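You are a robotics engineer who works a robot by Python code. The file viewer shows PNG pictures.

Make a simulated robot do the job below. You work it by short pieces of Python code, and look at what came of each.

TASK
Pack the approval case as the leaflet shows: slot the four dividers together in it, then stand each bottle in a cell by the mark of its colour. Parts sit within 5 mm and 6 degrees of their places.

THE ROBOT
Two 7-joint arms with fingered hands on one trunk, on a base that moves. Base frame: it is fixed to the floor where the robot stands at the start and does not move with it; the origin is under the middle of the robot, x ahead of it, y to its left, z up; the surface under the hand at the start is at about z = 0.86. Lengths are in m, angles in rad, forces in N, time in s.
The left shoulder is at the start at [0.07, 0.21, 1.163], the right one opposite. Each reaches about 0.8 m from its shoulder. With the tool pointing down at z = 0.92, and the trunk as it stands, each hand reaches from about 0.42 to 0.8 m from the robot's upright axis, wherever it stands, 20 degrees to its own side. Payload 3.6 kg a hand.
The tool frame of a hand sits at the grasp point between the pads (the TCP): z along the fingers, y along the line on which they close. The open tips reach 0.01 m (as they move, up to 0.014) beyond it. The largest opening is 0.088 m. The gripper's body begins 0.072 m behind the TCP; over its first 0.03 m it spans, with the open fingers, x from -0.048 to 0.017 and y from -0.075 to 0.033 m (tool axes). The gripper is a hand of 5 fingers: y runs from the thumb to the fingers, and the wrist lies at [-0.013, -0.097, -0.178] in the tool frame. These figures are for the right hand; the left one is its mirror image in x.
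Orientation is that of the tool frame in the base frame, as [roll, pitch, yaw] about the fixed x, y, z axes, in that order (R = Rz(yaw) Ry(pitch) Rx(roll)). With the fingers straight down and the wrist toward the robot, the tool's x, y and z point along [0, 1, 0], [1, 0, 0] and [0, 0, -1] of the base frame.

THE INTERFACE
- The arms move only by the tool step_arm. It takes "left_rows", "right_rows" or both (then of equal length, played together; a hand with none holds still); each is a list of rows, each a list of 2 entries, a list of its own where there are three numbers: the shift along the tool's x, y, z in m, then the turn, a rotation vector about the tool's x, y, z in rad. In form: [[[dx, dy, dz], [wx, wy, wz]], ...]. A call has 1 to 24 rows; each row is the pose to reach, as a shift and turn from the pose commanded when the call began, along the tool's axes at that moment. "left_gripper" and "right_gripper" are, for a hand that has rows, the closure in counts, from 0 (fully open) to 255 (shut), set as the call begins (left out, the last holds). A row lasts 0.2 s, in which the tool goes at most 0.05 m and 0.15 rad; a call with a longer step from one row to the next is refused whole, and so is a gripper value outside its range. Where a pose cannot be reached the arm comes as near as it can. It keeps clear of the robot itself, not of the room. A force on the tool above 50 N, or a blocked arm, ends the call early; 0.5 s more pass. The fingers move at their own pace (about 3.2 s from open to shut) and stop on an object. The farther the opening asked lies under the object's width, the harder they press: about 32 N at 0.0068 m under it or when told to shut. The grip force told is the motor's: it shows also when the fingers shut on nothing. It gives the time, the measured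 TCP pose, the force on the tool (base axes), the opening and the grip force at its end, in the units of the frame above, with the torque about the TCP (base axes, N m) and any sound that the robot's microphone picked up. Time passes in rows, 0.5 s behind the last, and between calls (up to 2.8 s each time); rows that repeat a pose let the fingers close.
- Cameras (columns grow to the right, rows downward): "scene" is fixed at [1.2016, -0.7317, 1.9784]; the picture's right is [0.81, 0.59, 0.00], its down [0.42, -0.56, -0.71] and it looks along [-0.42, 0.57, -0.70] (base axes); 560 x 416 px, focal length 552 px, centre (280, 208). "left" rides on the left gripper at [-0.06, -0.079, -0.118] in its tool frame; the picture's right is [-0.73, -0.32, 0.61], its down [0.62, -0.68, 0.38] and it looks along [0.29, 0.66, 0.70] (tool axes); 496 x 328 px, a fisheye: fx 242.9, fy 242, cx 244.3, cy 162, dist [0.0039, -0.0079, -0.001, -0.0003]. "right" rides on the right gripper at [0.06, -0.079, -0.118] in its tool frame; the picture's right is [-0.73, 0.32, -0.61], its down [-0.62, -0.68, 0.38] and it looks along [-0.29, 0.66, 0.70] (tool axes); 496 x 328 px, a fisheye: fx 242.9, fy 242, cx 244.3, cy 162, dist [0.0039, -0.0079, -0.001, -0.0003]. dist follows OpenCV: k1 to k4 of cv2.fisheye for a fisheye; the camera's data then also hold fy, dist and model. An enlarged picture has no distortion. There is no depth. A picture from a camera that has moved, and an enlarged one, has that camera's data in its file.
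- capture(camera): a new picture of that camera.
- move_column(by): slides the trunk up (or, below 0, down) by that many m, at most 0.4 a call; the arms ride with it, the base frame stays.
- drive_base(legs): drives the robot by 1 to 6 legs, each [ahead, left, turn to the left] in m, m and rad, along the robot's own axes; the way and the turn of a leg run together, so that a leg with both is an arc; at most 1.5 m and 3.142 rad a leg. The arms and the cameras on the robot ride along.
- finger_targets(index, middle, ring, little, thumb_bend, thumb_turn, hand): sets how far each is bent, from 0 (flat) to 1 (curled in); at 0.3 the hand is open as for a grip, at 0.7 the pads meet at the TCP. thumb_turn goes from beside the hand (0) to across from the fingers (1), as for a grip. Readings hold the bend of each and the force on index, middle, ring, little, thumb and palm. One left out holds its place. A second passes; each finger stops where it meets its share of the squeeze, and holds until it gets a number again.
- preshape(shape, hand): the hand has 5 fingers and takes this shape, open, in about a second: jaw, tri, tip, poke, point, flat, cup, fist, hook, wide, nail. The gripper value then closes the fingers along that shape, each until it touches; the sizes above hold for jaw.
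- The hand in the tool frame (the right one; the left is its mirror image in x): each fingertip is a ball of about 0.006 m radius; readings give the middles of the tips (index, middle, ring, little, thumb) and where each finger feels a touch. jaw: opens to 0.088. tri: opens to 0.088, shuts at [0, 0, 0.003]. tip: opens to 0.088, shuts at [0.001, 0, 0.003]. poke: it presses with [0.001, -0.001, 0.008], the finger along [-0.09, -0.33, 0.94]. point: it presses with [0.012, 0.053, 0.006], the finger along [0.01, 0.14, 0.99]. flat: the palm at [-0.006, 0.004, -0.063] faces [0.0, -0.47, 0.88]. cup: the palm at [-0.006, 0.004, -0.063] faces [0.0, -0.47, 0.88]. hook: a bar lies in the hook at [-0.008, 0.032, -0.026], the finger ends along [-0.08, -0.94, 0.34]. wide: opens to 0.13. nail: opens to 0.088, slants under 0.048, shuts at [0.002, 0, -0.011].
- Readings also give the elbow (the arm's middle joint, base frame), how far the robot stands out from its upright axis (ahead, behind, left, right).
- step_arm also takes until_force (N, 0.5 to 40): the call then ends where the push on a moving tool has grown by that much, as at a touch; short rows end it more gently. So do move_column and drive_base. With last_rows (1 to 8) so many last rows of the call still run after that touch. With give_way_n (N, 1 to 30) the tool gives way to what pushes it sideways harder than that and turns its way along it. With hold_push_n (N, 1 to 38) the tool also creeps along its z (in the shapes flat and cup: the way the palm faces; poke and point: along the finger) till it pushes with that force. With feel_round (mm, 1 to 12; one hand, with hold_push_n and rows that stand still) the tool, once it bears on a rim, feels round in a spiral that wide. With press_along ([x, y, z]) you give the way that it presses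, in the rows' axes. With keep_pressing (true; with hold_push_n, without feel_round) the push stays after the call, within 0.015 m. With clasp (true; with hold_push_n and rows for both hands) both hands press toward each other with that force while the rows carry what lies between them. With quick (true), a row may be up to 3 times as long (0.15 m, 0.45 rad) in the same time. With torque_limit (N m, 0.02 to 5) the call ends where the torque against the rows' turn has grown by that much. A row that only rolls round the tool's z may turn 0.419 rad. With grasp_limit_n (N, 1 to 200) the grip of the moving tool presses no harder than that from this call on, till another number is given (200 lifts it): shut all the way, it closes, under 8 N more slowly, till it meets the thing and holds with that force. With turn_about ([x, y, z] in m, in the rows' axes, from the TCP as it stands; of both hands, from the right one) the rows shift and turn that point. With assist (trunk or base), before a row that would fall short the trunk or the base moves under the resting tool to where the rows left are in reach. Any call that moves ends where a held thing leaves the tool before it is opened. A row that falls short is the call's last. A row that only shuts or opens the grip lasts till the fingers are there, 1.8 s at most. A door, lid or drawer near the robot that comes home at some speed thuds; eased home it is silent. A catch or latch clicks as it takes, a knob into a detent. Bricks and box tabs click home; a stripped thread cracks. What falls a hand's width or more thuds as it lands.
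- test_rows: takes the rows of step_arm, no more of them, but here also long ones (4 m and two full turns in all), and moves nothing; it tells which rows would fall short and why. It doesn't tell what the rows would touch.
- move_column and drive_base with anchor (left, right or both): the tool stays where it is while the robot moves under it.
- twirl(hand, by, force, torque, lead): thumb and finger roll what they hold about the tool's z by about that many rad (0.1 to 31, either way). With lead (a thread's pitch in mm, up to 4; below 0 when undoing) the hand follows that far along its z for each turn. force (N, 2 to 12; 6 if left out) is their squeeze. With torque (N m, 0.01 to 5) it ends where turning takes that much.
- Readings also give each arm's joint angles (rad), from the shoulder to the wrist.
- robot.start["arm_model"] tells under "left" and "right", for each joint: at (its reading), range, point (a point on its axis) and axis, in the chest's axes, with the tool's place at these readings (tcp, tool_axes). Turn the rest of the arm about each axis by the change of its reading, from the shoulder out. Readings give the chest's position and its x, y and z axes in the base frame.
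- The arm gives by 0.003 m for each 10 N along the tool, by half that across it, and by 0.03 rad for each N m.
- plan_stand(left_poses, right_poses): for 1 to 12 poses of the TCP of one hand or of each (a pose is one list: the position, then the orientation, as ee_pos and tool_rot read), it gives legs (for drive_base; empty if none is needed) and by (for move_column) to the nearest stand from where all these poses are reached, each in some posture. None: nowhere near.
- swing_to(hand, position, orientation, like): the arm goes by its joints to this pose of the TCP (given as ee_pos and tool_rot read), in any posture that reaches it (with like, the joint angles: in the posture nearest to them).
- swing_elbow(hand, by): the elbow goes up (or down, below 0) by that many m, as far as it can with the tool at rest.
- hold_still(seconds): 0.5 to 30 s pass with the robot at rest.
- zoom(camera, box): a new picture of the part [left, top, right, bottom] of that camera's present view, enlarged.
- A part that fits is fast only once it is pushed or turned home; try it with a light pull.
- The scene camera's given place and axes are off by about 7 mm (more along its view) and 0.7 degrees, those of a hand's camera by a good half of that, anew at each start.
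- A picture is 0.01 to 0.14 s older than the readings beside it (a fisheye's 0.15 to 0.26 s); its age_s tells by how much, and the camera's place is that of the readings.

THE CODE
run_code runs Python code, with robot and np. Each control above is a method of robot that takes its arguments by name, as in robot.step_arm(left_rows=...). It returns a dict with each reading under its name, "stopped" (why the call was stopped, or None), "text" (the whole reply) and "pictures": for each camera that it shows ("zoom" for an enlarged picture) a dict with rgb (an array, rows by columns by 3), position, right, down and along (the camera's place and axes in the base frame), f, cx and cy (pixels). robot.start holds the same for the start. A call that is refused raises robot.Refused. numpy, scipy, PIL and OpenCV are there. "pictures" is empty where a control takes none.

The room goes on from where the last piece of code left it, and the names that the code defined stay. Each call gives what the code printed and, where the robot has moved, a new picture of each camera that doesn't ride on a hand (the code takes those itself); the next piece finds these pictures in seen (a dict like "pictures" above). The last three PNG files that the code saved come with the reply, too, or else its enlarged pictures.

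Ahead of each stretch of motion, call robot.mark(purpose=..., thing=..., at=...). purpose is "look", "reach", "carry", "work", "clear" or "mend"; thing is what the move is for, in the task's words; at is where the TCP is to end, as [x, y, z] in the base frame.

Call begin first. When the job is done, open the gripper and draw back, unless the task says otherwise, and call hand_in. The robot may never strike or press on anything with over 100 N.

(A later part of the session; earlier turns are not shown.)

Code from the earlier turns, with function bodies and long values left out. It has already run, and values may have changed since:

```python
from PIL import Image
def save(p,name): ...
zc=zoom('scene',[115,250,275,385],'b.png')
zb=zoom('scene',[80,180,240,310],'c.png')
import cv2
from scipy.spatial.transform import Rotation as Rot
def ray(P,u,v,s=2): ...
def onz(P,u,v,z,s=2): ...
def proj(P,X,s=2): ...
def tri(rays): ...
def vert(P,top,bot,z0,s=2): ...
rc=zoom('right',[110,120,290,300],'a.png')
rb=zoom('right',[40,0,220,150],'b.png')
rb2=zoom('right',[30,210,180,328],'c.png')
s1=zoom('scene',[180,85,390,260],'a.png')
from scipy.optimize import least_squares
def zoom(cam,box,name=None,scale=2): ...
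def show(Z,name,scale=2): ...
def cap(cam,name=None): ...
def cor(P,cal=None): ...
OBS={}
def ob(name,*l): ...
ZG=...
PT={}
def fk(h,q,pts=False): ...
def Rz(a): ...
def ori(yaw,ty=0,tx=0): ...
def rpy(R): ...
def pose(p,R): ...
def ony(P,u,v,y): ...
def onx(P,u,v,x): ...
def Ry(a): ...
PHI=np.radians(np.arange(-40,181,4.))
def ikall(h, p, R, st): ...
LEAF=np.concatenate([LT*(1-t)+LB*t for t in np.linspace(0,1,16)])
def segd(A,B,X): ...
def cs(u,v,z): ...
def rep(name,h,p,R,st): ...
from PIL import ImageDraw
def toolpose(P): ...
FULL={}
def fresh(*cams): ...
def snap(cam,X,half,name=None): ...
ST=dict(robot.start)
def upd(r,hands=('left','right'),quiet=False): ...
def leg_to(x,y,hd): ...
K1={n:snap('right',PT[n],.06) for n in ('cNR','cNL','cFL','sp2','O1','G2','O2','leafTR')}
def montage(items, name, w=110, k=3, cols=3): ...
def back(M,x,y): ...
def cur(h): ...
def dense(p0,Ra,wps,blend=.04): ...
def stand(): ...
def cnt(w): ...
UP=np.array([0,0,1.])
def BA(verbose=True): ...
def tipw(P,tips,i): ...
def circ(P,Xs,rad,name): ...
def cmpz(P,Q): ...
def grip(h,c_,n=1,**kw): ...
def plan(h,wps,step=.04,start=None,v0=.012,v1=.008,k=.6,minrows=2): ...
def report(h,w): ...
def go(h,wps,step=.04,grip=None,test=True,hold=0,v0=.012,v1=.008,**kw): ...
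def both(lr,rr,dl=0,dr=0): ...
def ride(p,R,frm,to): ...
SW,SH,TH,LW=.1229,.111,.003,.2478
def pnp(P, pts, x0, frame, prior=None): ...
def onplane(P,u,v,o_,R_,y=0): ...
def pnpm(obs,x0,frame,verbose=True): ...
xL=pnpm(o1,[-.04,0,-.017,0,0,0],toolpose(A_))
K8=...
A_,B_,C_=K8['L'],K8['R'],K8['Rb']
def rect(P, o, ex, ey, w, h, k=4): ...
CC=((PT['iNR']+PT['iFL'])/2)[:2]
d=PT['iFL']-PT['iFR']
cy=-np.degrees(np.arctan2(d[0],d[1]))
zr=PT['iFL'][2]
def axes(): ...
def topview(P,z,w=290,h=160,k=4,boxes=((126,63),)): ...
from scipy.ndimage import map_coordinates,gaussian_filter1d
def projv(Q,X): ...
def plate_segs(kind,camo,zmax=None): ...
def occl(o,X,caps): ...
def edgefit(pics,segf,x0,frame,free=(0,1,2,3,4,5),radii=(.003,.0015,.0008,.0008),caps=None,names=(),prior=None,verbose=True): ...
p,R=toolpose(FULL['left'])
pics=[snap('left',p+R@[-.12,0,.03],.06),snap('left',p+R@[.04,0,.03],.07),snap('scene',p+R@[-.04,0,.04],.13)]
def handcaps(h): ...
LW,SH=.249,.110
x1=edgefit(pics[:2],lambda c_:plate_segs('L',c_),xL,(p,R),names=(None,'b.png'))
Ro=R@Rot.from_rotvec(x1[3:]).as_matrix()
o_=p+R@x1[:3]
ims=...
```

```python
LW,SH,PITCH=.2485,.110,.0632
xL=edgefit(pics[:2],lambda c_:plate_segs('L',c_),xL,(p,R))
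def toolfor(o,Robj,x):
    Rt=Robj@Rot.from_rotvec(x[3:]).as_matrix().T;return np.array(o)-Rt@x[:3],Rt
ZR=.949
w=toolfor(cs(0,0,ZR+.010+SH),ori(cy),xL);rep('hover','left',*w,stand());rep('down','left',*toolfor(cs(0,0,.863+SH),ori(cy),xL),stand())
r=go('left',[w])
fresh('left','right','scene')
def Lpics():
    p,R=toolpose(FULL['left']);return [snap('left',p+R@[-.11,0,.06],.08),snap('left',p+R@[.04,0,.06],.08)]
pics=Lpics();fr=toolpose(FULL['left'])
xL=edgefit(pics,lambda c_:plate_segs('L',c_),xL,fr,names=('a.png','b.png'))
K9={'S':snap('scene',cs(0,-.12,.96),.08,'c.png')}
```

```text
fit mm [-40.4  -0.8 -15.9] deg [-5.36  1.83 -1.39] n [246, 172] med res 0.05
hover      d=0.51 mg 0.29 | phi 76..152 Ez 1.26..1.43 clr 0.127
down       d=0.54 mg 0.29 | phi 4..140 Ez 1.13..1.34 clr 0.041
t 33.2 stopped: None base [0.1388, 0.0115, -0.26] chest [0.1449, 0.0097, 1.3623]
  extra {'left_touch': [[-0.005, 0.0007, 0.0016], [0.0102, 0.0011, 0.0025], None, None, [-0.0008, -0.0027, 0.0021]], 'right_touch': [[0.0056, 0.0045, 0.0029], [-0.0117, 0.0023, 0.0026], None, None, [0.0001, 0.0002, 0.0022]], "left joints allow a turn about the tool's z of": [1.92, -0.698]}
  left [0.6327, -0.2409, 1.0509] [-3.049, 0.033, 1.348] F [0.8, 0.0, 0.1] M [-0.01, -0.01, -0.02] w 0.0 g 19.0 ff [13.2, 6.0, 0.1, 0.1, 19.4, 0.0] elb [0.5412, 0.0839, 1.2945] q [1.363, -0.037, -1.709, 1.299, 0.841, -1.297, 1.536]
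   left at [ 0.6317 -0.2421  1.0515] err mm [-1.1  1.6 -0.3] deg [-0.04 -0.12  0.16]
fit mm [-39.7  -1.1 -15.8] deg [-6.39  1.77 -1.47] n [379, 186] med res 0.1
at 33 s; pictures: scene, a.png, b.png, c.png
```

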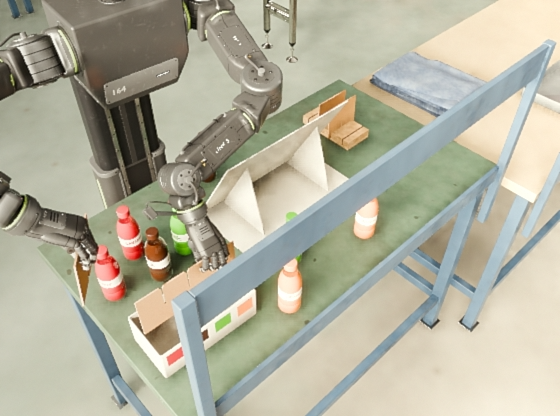

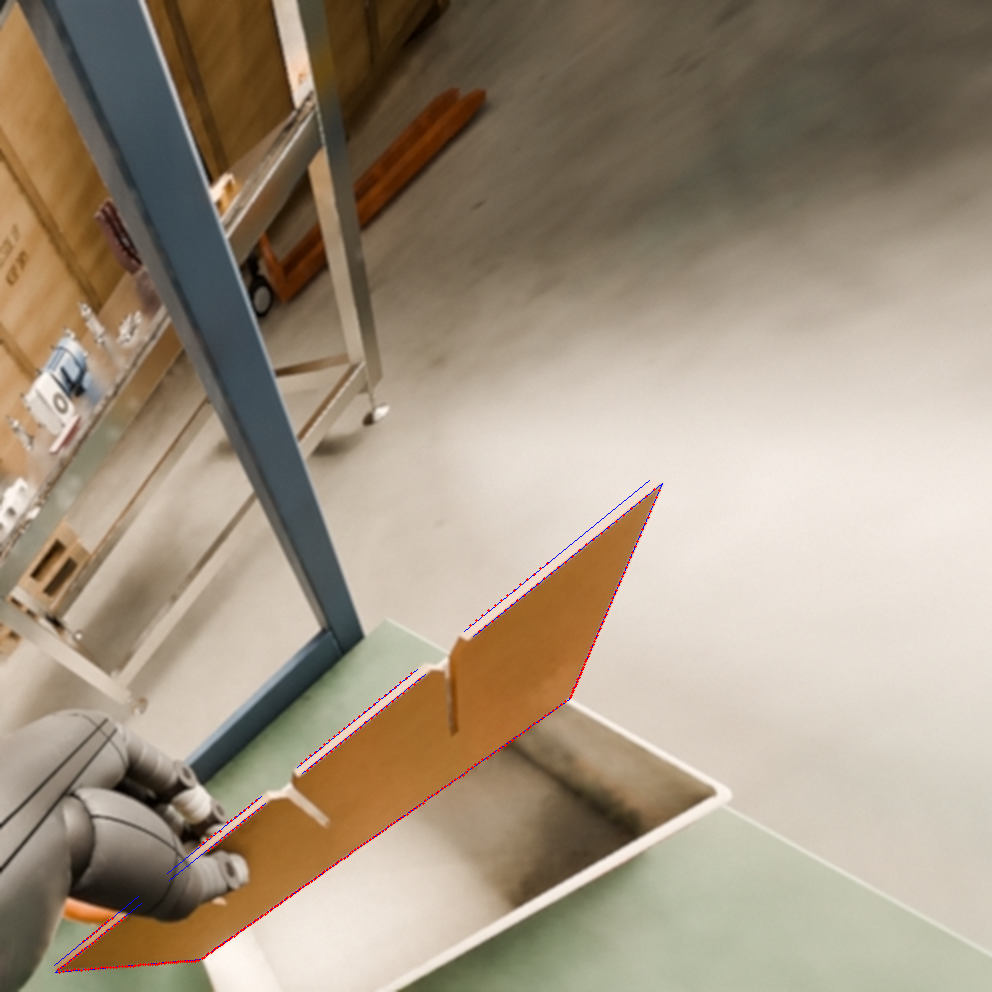

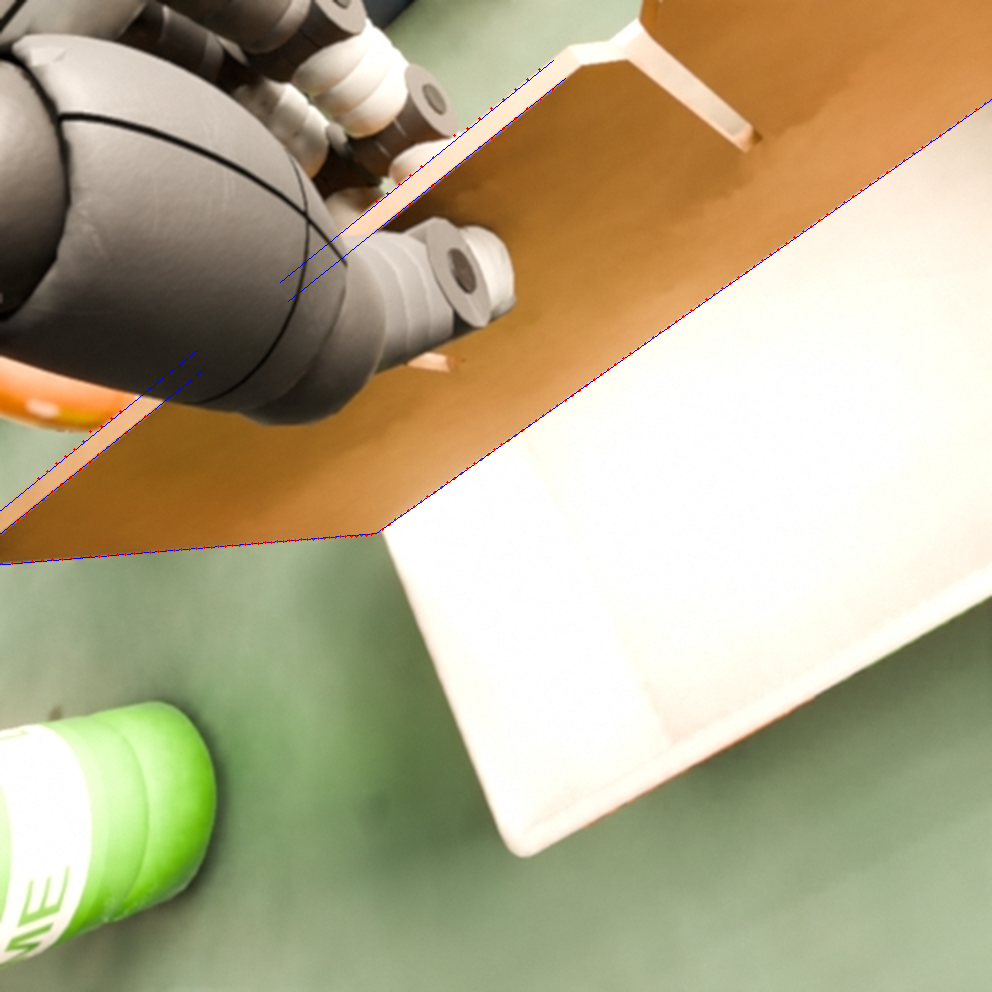

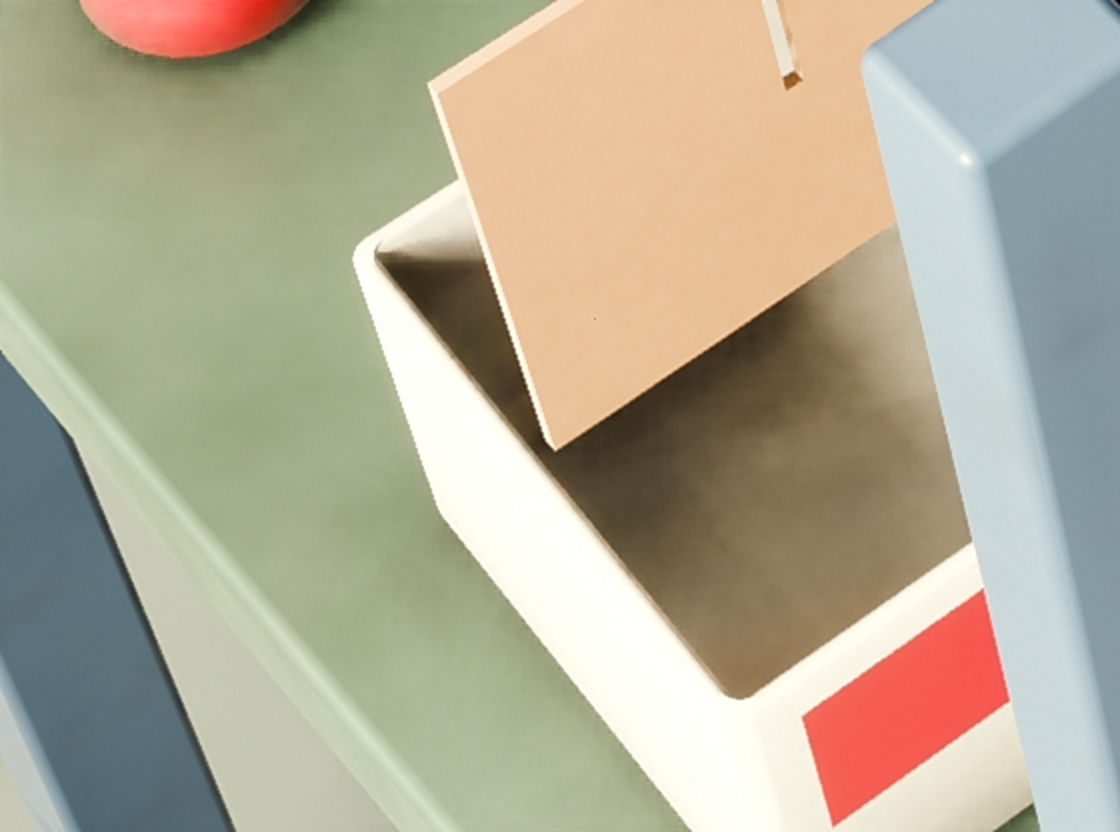

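```python
HV,HU,RR=.1275,.0645,.002
def case_segs(camo,sides=('near','far','left','right')):
    S=[]
    for nm,a_,b_,out in (('near',(-HV+.004,-HU,RR),(HV-.004,-HU,RR),(0,-1,0)),('far',(-HV+.004,HU,RR),(HV-.004,HU,RR),(0,1,0)),('left',(HV,-HU+.004,RR),(HV,HU-.004,RR),(1,0,0)),('right',(-HV,-HU+.004,RR),(-HV,HU-.004,RR),(-1,0,0))):
        if nm not in sides: continue
        a_=np.array(a_);b_=np.array(b_);out=np.array(out);n=np.cross(b_-a_,a_-camo);n/=np.linalg.norm(n);n*=np.sign(n@out)
        if (camo-a_)@out<RR: S.append((a_+RR*n,b_+RR*n))
        else:
            S.append((a_-RR*n,b_-RR*n));dz=np.array([0,0,.09-2*RR]);n=np.cross(b_-a_,a_+dz-camo);n/=np.linalg.norm(n);n*=np.sign(n@out);S.append((a_+dz+RR*n,b_+dz+RR*n))
    return S
def half(camo): return [(a_,np.array([b_[0],min(b_[1],-.002),b_[2]])) for a_,b_ in case_segs(camo,('near','left','right'))]
cf=(cs(0,0,ZR),ori(cy))
xa=edgefit([K8['L']],case_segs,np.zeros(6),cf,free=(0,1,2,5),caps=[],names=('c.png',))
pc_=[snap('left',cs(-.04,-.09,ZR),.06),snap('left',cs(-.04,.09,ZR),.06)]
xc=edgefit(pc_,half,np.zeros(6),cf,free=(0,1,2,5),caps=[],names=('a.png','b.png'))
def incase(x,fr,cf):
    p,R=fr;o=p+R@x[:3];Ro=R@Rot.from_rotvec(x[3:]).as_matrix();t=cf[1].T@(o-cf[0]);b_=cf[1].T@(o+Ro@[0,0,SH]-cf[0])
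    print('top (v,u,down)',np.round(t*1000,1),'bottom',np.round(b_*1000,1),'axes x',cf[1].T@Ro[:,0],'z',cf[1].T@Ro[:,2]);return o,Ro
def comp(fr,x): return fr[0]+fr[1]@x[:3],fr[1]@Rot.from_rotvec(x[3:]).as_matrix()
incase(xL,fr,comp(cf,xc))
def armclr(h,q,st):
    _,_,P,_=fk(h,q,True);B=Rz(np.radians(st[2]));P=P@B.T+[st[0],st[1],st[3]]
    return min(segd(P[i],P[i+1],LEAF) for i in range(1,6))
print('now',armclr('left',ST['left_joint angles'],stand()))
r_=ikall('left',*fr,stand());print('phi now',np.degrees(PHI[np.argmin(np.linalg.norm(r_['E']-ST['left_elbow'],axis=1))]))
r_=ikall('left',*toolfor(cs(0,0,.863+SH),ori(cy),xL),stand())
print([(int(np.degrees(PHI[i])),round(armclr('left',r_['q'][i],stand()),3),round(r_['E'][i,2],3)) for i in range(27,42,2)])
```

```text
fit mm [1.6 1.7 3.6] deg [ 0.    0.   -0.09] n [258] med res 0.05
fit mm [-3.4  0.1 -8.6] deg [ 0.    0.   -0.14] n [135, 116] med res 0.05
top (v,u,down) [   5.5   -1.7 -111.1] bottom [ 5.4  0.5 -1.1] axes x [ 1.     -0.0021  0.0014] z [-0.0014  0.02    0.9998]
now 0.1469664676199784
phi now 88.0
[(68, np.float64(0.05), np.float64(1.208)), (76, np.float64(0.061), np.float64(1.222)), (84, np.float64(0.072), np.float64(1.238)), (92, np.float64(0.083), np.float64(1.253)), (100, np.float64(0.093), np.float64(1.269)), (108, np.float64(0.103), np.float64(1.284)), (116, np.float64(0.112), np.float64(1.298)), (124, np.float64(0.12), np.float64(1.311))]
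at 33 s; pictures: c.png, a.png, b.png
```

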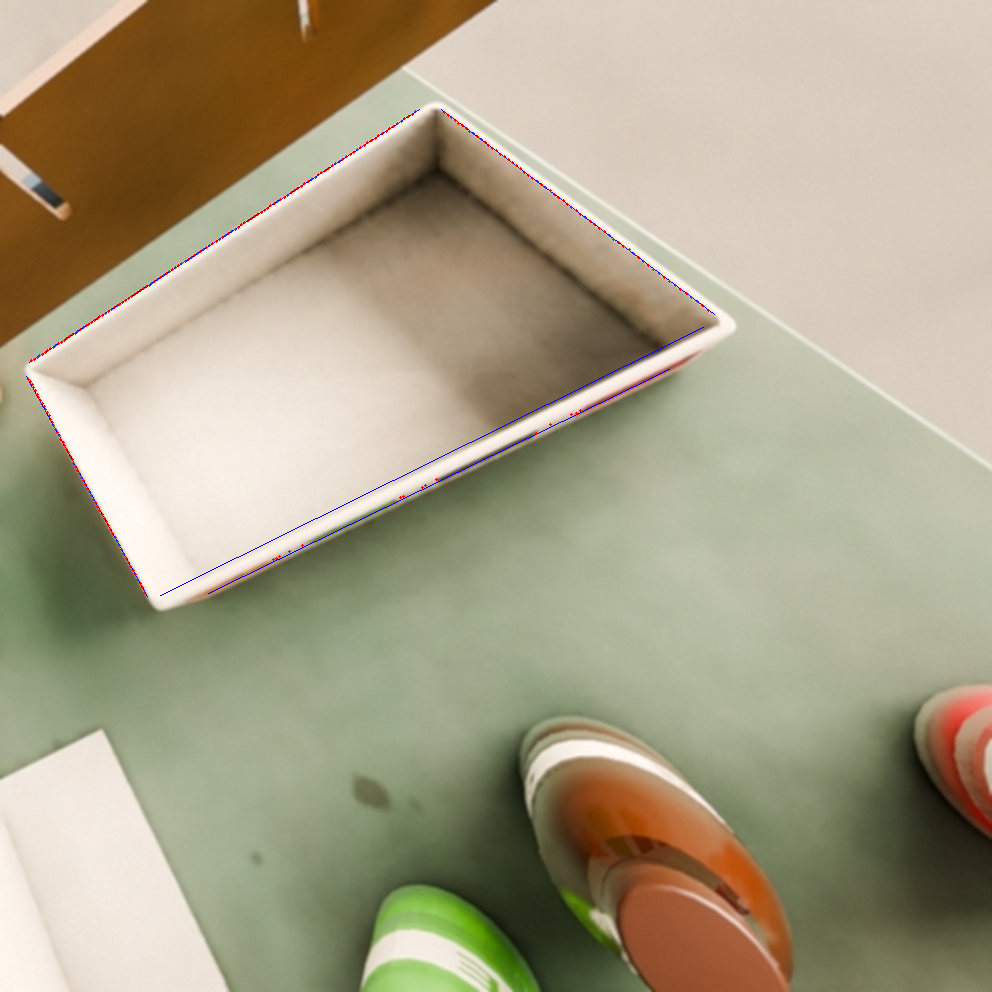

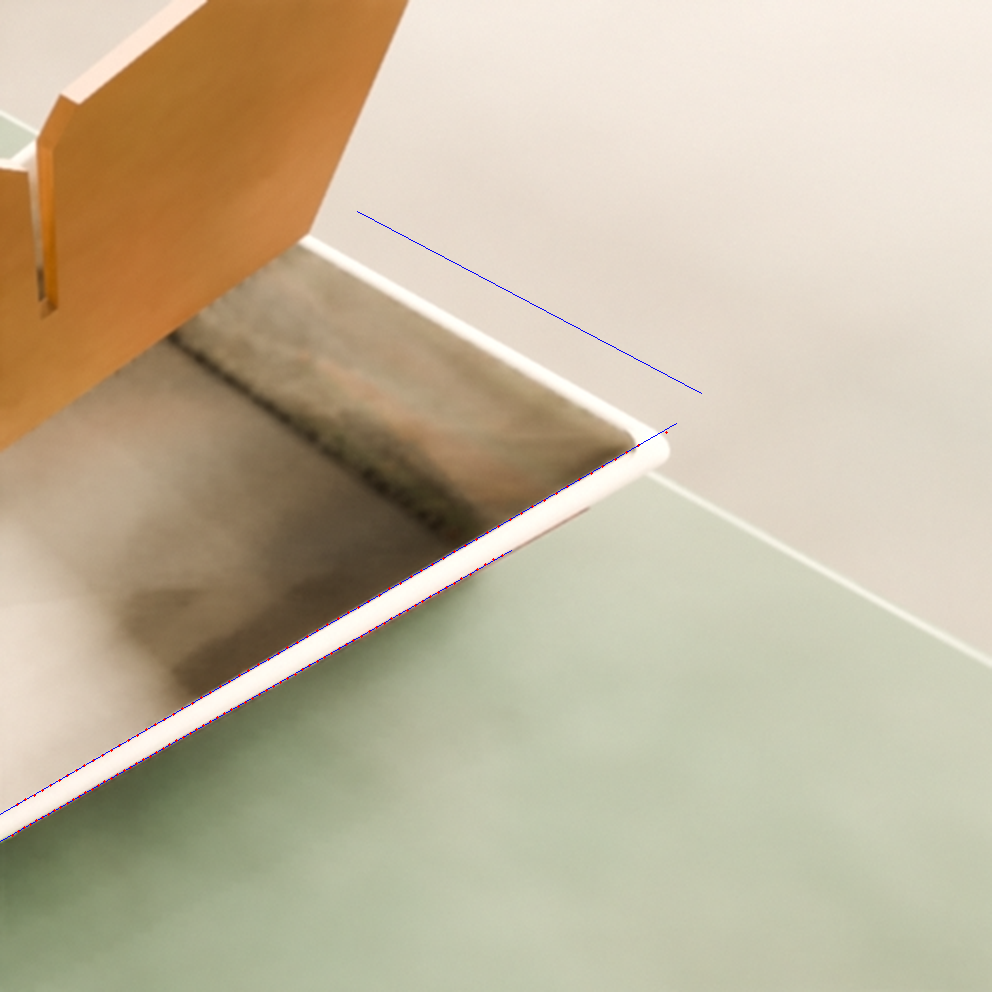

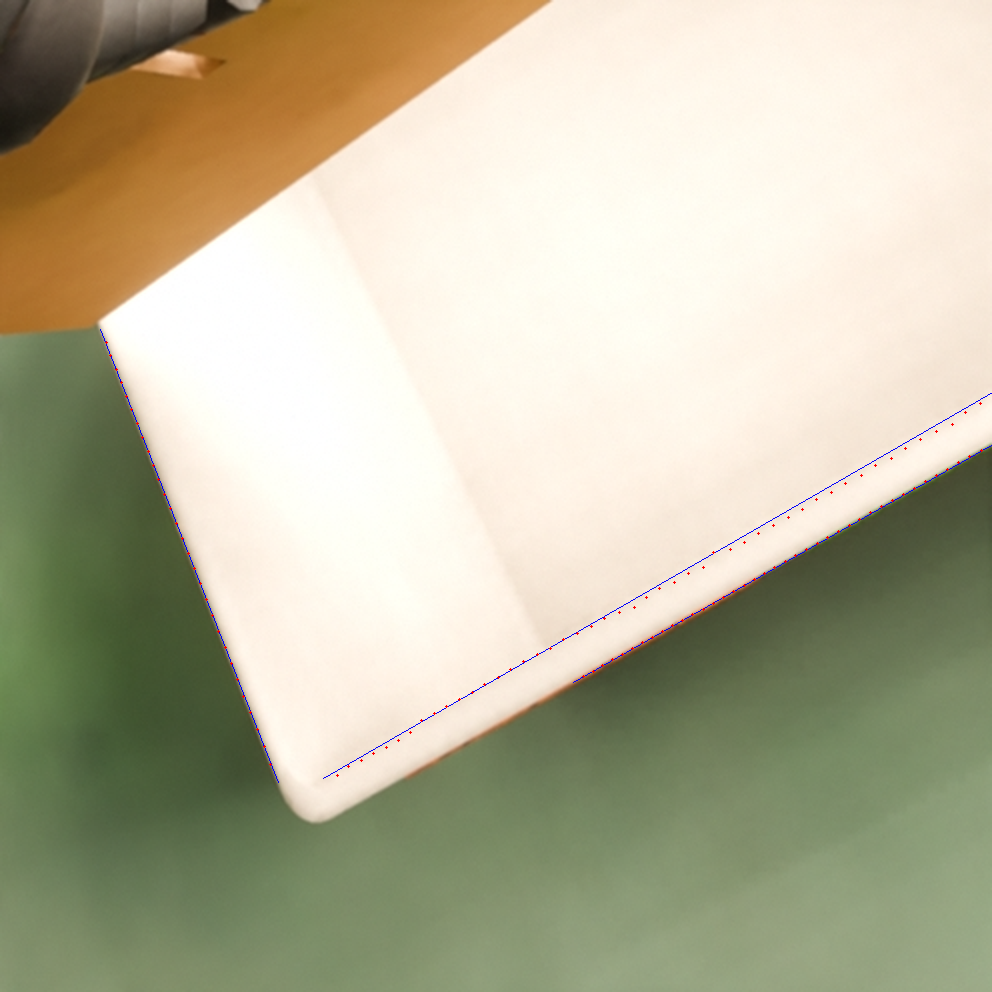

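```python
def wallprof(P,z,axis,pos,rng):
    CU,CV=axes();mid=np.mean(rng);w=abs(rng[1]-rng[0])*1000
    if axis=='v': im=rect(P,cs(mid,pos,z),CV,CU,24,w,10)
    else: im=rect(P,cs(pos,mid,z),CU,CV,24,w,10)
    pr=im.astype(float).mean(0);g=np.linalg.norm(gaussian_filter1d(pr,2,axis=0,order=1),axis=1)
    from scipy.signal import find_peaks
    pk,_=find_peaks(g,height=.4,prominence=.3);return [(round(float(pos*1000+(i+.5)/10-12),1),round(float(g[i]),1)) for i in pk]
for nm,Pr,Pl in (('high',K8['L'],K8['L']),('low',pc_[0],pc_[1])):
    print(nm,'cam',cf[1].T@(cor(Pr)['position']-cs(0,0,.947)))
    print(' right',wallprof(Pr,.947,'v',-.1275,(-.05,-.01)));print(' left',wallprof(Pl,.947,'v',.1275,(-.05,-.01)))
    print(' nearR',wallprof(Pr,.947,'u',-.0645,(-.12,-.11)));print(' nearL',wallprof(Pl,.947,'u',-.0645,(.115,.123)))
print(' farR',wallprof(K8['L'],.947,'u',.0645,(-.12,-.09)),' farL',wallprof(K8['L'],.947,'u',.0645,(.09,.12)))
incase(xL,fr,cf)
```

```text
high cam [-0.0041 -0.0832 -0.4304]
 right [(-137.6, 2.7), (-135.7, 3.9), (-129.9, 6.5), (-127.0, 7.2), (-123.3, 0.8), (-116.8, 0.8)]
 left [(130.1, 10.5)]
 nearR [(-68.3, 1.5), (-66.5, 7.1), (-62.1, 18.9), (-53.0, 1.0)]
 nearL [(-67.5, 10.0)]
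low cam [-0.0114 -0.0665 -0.2317]
 right [(-128.8, 8.2), (-126.0, 12.3), (-122.8, 1.0), (-119.2, 0.4)]
 left [(131.8, 22.4)]
 nearR [(-66.7, 1.3), (-66.0, 8.7), (-62.0, 37.1), (-59.9, 1.9)]
 nearL [(-66.5, 27.5), (-62.9, 2.2), (-62.1, 0.8), (-60.8, 1.1)]
 farR [(60.8, 2.4), (63.5, 4.0), (67.2, 5.2)]  farL [(63.5, 2.2), (66.8, 5.7)]
top (v,u,down) [   2.1   -1.6 -119.6] bottom [ 2.   0.6 -9.7] axes x [ 1.     -0.0045  0.0014] z [-0.0013  0.02    0.9998]
at 33 s; pictures: none, as the robot has not moved
```

```python
upd(robot.swing_elbow(hand='left',by=.05),hands=('left',))
fresh('left','right','scene')
HV,HU=.128,.065
def outer_left(camo):
    S=[(a_,np.array([b_[0],-.004,b_[2]])) for a_,b_ in case_segs(camo,('left','right'))]
    n=case_segs(camo,('near',))
    return S+n[:1]
def measL(names=(),zmax=None,x0=np.array([.001,0,0,0,0,0])):
    global xL,fr,cfl
    fresh('left','right');fr=toolpose(FULL['left']);pics=Lpics()
    xL=edgefit(pics,lambda c_:plate_segs('L',c_,zmax),xL,fr,names=names[:1])
    pc_=[snap('left',cs(-.04,-.09,ZR),.06),snap('left',cs(-.04,.09,ZR),.06)]
    xc=edgefit(pc_,outer_left,x0,cf,free=(0,1,5),radii=(.0015,.001,.001),names=names[1:])
    print(' right',wallprof(pc_[0],.947,'v',-.1275,(-.05,-.01)));print(' left',wallprof(pc_[1],.947,'v',.1275,(-.05,-.01)))
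    print(' nearR',wallprof(pc_[0],.947,'u',-.0645,(-.12,-.11)));print(' nearL',wallprof(pc_[1],.947,'u',-.0645,(.115,.123)))
    cfl=comp(cf,xc);incase(xL,fr,cfl)
measL(('a.png','b.png','c.png'))
```

```text
t 34.4 stopped: None base [0.1388, 0.0115, -0.26] chest [0.1456, 0.0087, 1.3621]
  extra {'left_touch': [[-0.0052, 0.001, 0.0009], [0.0102, 0.0007, 0.0023], None, None, [-0.0011, -0.0022, 0.0014]], 'right_touch': [[0.0057, 0.0031, 0.0023], [-0.0109, 0.0023, 0.0021], None, None, [0.0, -0.0003, 0.0026]]}
  left [0.6327, -0.241, 1.0508] [-3.049, 0.033, 1.348] F [0.8, 0.0, -0.1] M [-0.02, 0.01, -0.02] w 0.0 g 19.2 ff [13.2, 6.1, 0.1, 0.1, 19.3, 0.0] elb [0.5408, 0.0697, 1.3459] q [1.555, -0.087, -1.967, 1.3, 1.059, -1.129, 1.663]
fit mm [-39.7  -1.1 -15.7] deg [-6.56  1.79 -1.49] n [381, 186] med res 0.1
fit mm [1.3 0.6 0. ] deg [ 0.    0.   -0.23] n [92, 78] med res 0.1
 right [(-129.2, 8.3), (-126.5, 12.3), (-123.3, 1.0)]
 left [(132.1, 21.7)]
 nearR [(-66.8, 1.3), (-66.2, 8.4), (-62.1, 36.1), (-60.0, 2.0)]
 nearL [(-72.2, 0.6), (-66.5, 24.9), (-63.0, 1.9), (-62.1, 0.6), (-60.9, 1.0)]
top (v,u,down) [   0.8   -2.2 -119.5] bottom [ 0.6  0.4 -9.5] axes x [ 1.     -0.0011  0.0018] z [-0.0018  0.0233  0.9997]
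at 34 s; pictures: scene, a.png, b.png, c.png
```

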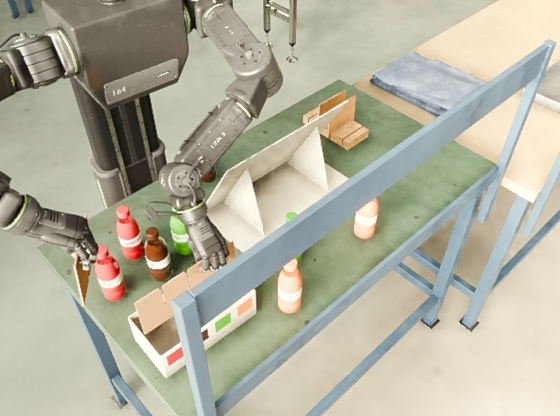

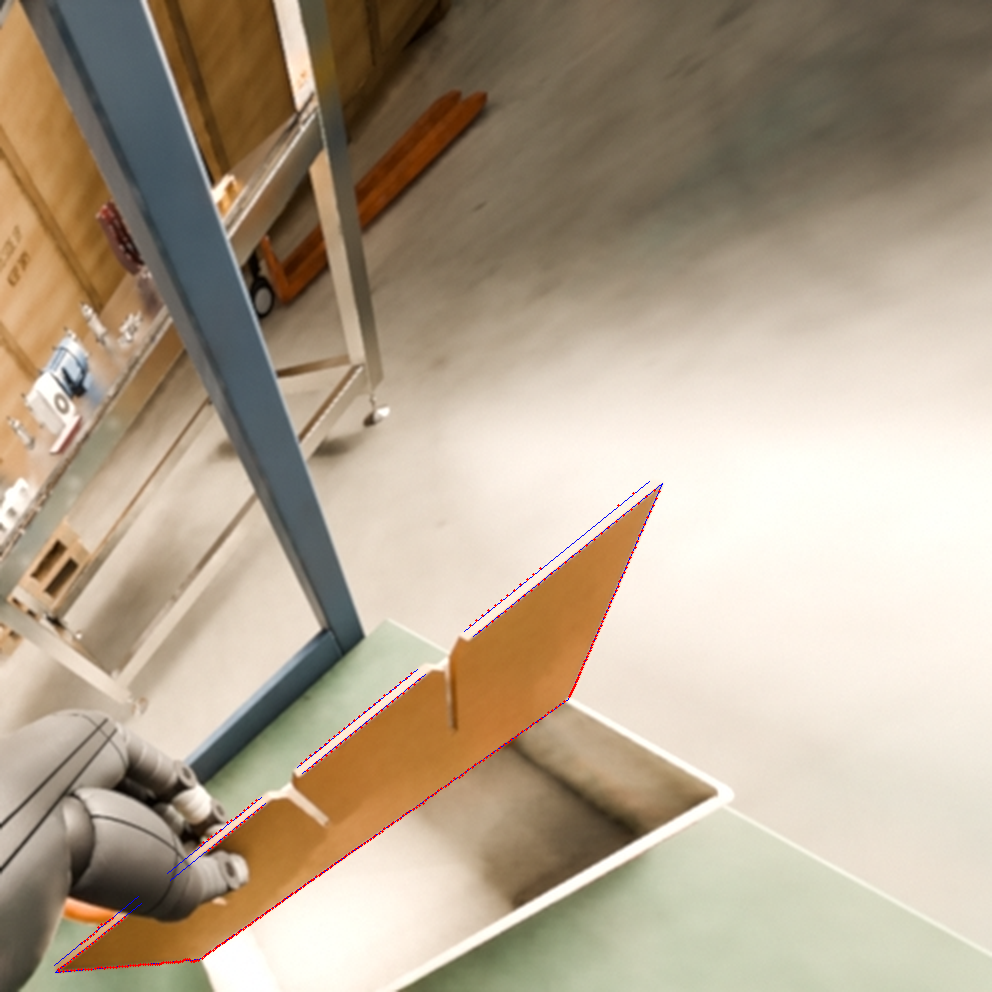

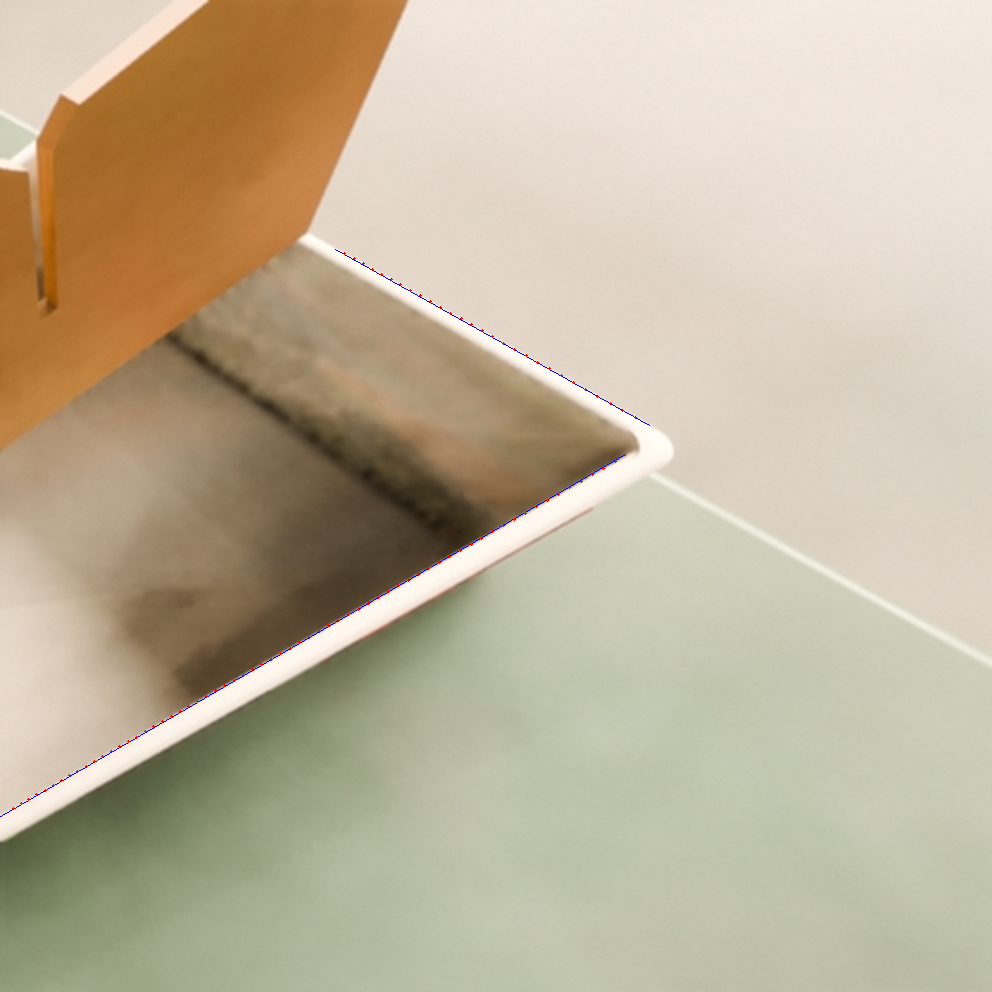

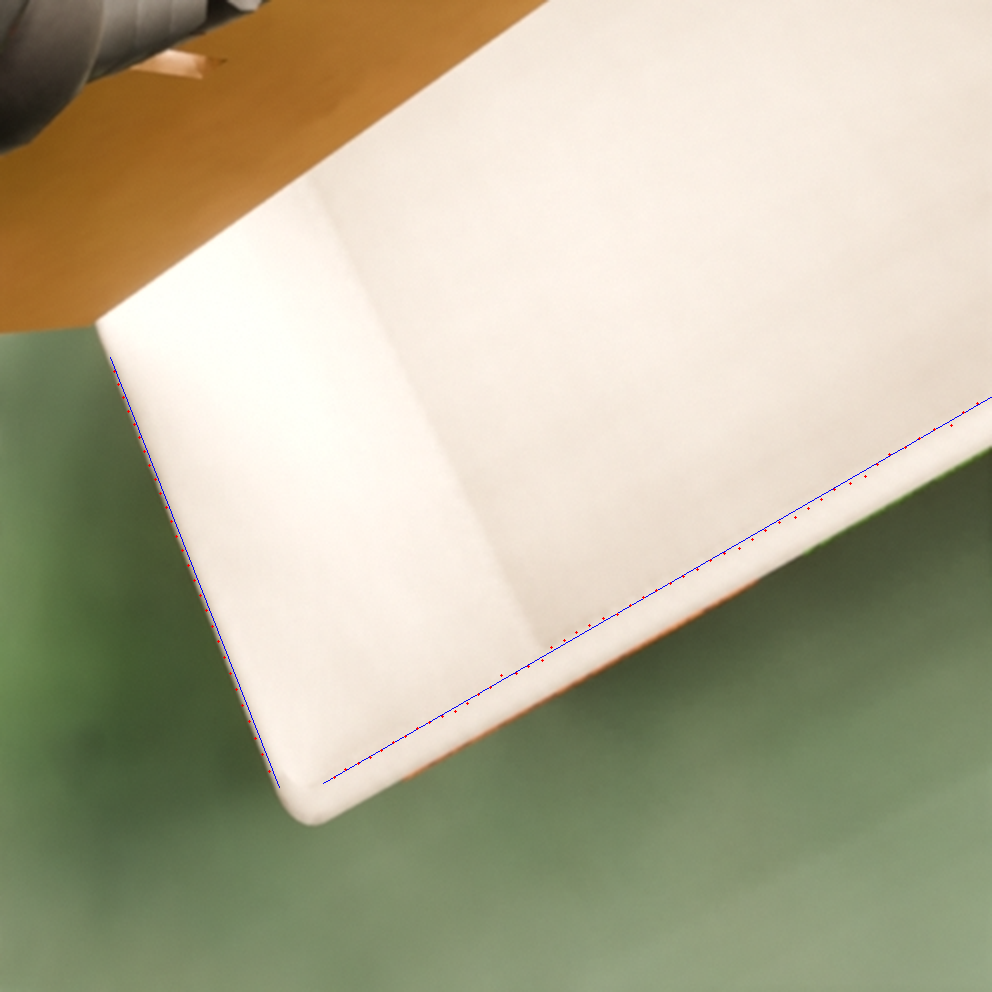

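```python
def onc(frame,v,u,down): return frame[0]+frame[1]@np.array([v,u,down])
xt=xL.copy();xt[3]-=np.radians(.25)
Rcase=ori(cy+.15)
w1=toolfor(onc(cfl,0,0,-SH-.004),Rcase,xt);w2=toolfor(onc(cfl,0,0,-SH+.008),Rcase,xt)
r=go('left',[(*w1,.002),w2],step=.005,until_force=4)
measL(('a.png',))
fresh('scene');K9={'S':snap('scene',cs(0,-.12,.96),.08,'c.png')}
```

```text
t 36.0 stopped: None base [0.1388, 0.0115, -0.26] chest [0.1443, 0.0085, 1.3616]
  extra {'left_touch': [[-0.0051, 0.0012, 0.0008], [0.0104, 0.0009, 0.0028], None, None, [-0.0012, -0.0017, 0.0019]], 'right_touch': [[0.0048, 0.0043, 0.0031], [-0.0113, 0.0019, 0.0019], None, None, [0.0004, -0.0004, 0.0019]], "left joints allow a turn about the tool's z of": [1.745, -0.698]}
  left [0.6347, -0.2438, 1.0348] [-3.02, 0.033, 1.346] F [-0.1, 0.0, -0.5] M [-0.02, -0.01, 0.01] w 0.0 g 19.7 ff [13.6, 6.1, 0.0, 0.0, 19.6, 0.0] elb [0.5391, 0.0729, 1.3062] q [1.414, -0.072, -1.831, 1.232, 0.949, -1.192, 1.559]
   left at [ 0.635  -0.244   1.0348] err mm [ 1.6 -0.7  0.8] deg [-0.02  0.07  0.01]
fit mm [-38.8  -1.8 -17.7] deg [-6.73 -1.04 -0.92] n [376, 191] med res 0.06
fit mm [1. 1. 0.] deg [ 0.    0.   -0.09] n [94, 75] med res 0.05
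 right [(-129.3, 8.4), (-126.5, 14.5), (-123.5, 1.3), (-120.5, 0.7)]
 left [(131.4, 22.8)]
 nearR [(-65.7, 6.8), (-61.5, 36.9), (-59.2, 2.0), (-55.6, 0.9)]
 nearL [(-69.3, 0.6), (-66.0, 21.8), (-62.2, 2.5), (-61.5, 1.5), (-60.1, 0.8)]
top (v,u,down) [   0.9    0.9 -104.9] bottom [-4.7  0.6  5. ] axes x [0.9987 0.0057 0.0506] z [-0.0505 -0.0029  0.9987]
at 36 s; pictures: scene, a.png, c.png
```

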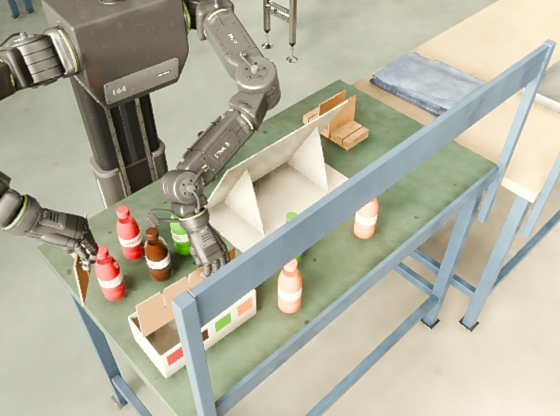

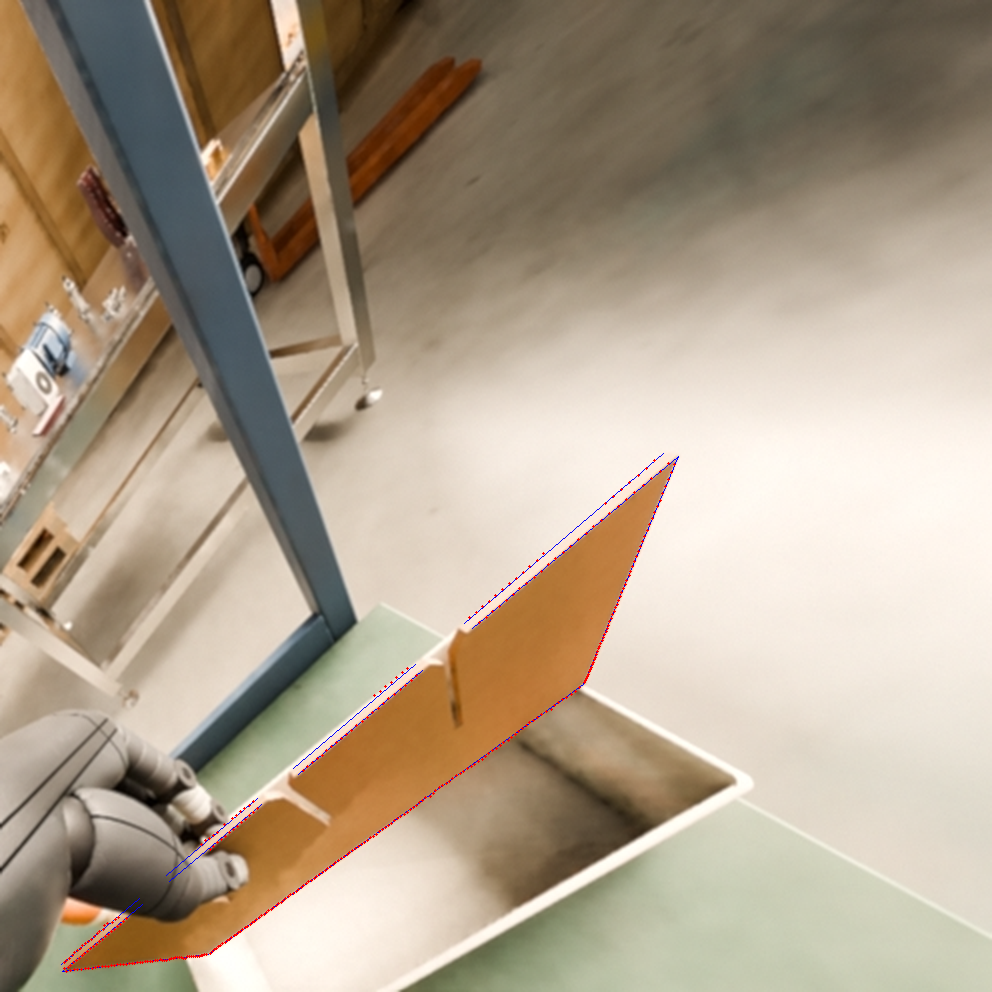

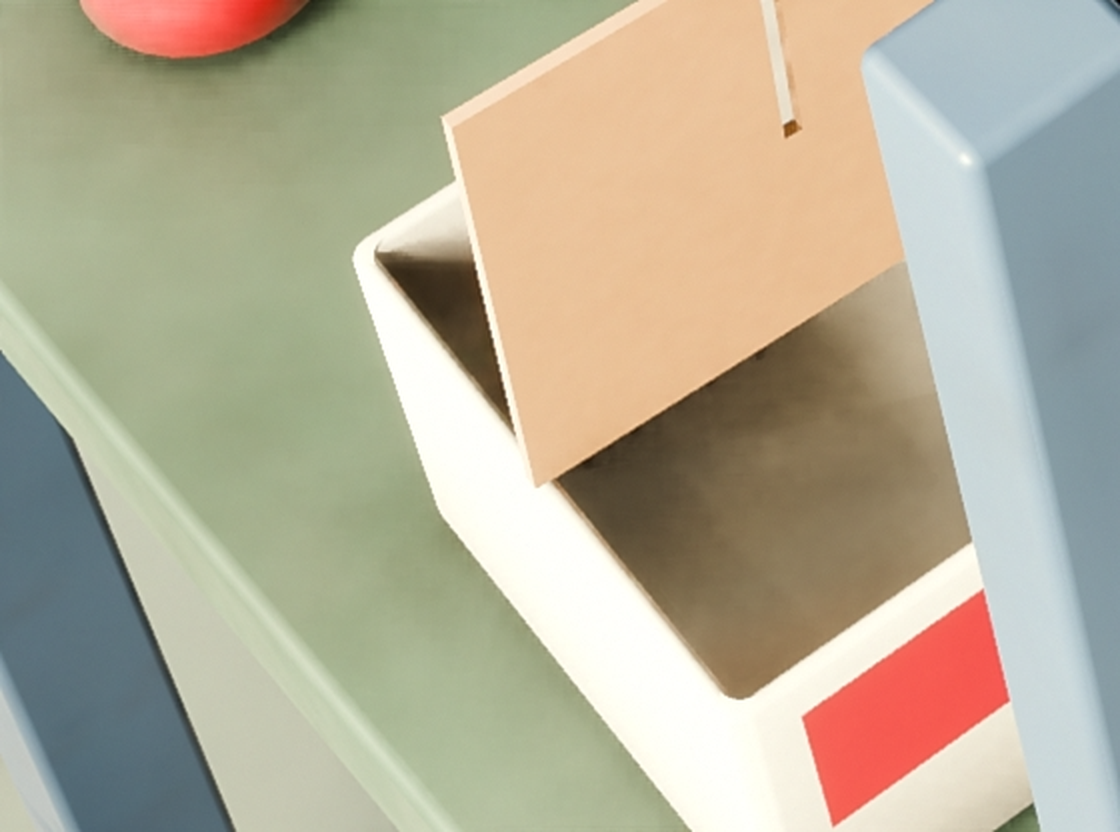

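```python
CU,CV=axes();p,R=cur('left')
robot.mark(purpose='mend',thing='long divider',at=[float(x) for x in p+CV*.0043+UP*.0015])
r=go('left',[(p+CV*.0043+UP*.0015,R)],step=.002)
measL(('a.png',))
fresh('scene');K9={'S':snap('scene',cs(0,-.12,.96),.08,'c.png')}
```

```text
t 37.0 stopped: None base [0.1388, 0.0115, -0.26] chest [0.1443, 0.0086, 1.3611]
  extra {'left_touch': [[-0.0048, 0.0012, 0.0011], [0.0094, 0.0012, 0.0027], None, None, [-0.0009, -0.0026, 0.0022]], 'right_touch': [[0.0049, 0.0039, 0.0029], [-0.0102, 0.0016, 0.0011], None, None, [-0.0001, 0.0001, 0.0023]], "left joints allow a turn about the tool's z of": [1.745, -0.698]}
  left [0.6351, -0.2401, 1.036] [-3.02, 0.033, 1.344] F [-0.3, -0.4, -0.6] M [-0.04, 0.03, 0.0] w 0.0 g 19.1 ff [13.5, 6.0, 0.0, 0.1, 19.6, 0.0] elb [0.539, 0.082, 1.2936] q [1.361, -0.047, -1.747, 1.251, 0.88, -1.246, 1.522]
   left at [ 0.6348 -0.2421  1.0363] err mm [-1.  -2.3  0.1] deg [-0.11 -0.17 -0.05]
fit mm [-38.8  -1.7 -17.3] deg [-6.92 -0.53 -1.09] n [375, 190] med res 0.1
fit mm [0.3 1.6 0. ] deg [ 0.    0.   -0.12] n [94, 75] med res 0.06
 right [(-130.2, 7.0), (-127.3, 15.1), (-124.3, 1.4), (-121.7, 0.7)]
 left [(131.1, 22.9)]
 nearR [(-65.0, 7.6), (-61.0, 39.1), (-58.5, 1.7)]
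 nearL [(-69.2, 0.6), (-65.5, 22.2), (-61.8, 2.2), (-61.0, 1.3), (-59.2, 0.8)]
top (v,u,down) [   3.4   -0.3 -106.1] bottom [-1.3  0.1  3.8] axes x [0.9991 0.005  0.0429] z [-0.0429  0.0036  0.9991]
at 37 s; pictures: scene, a.png, c.png
```

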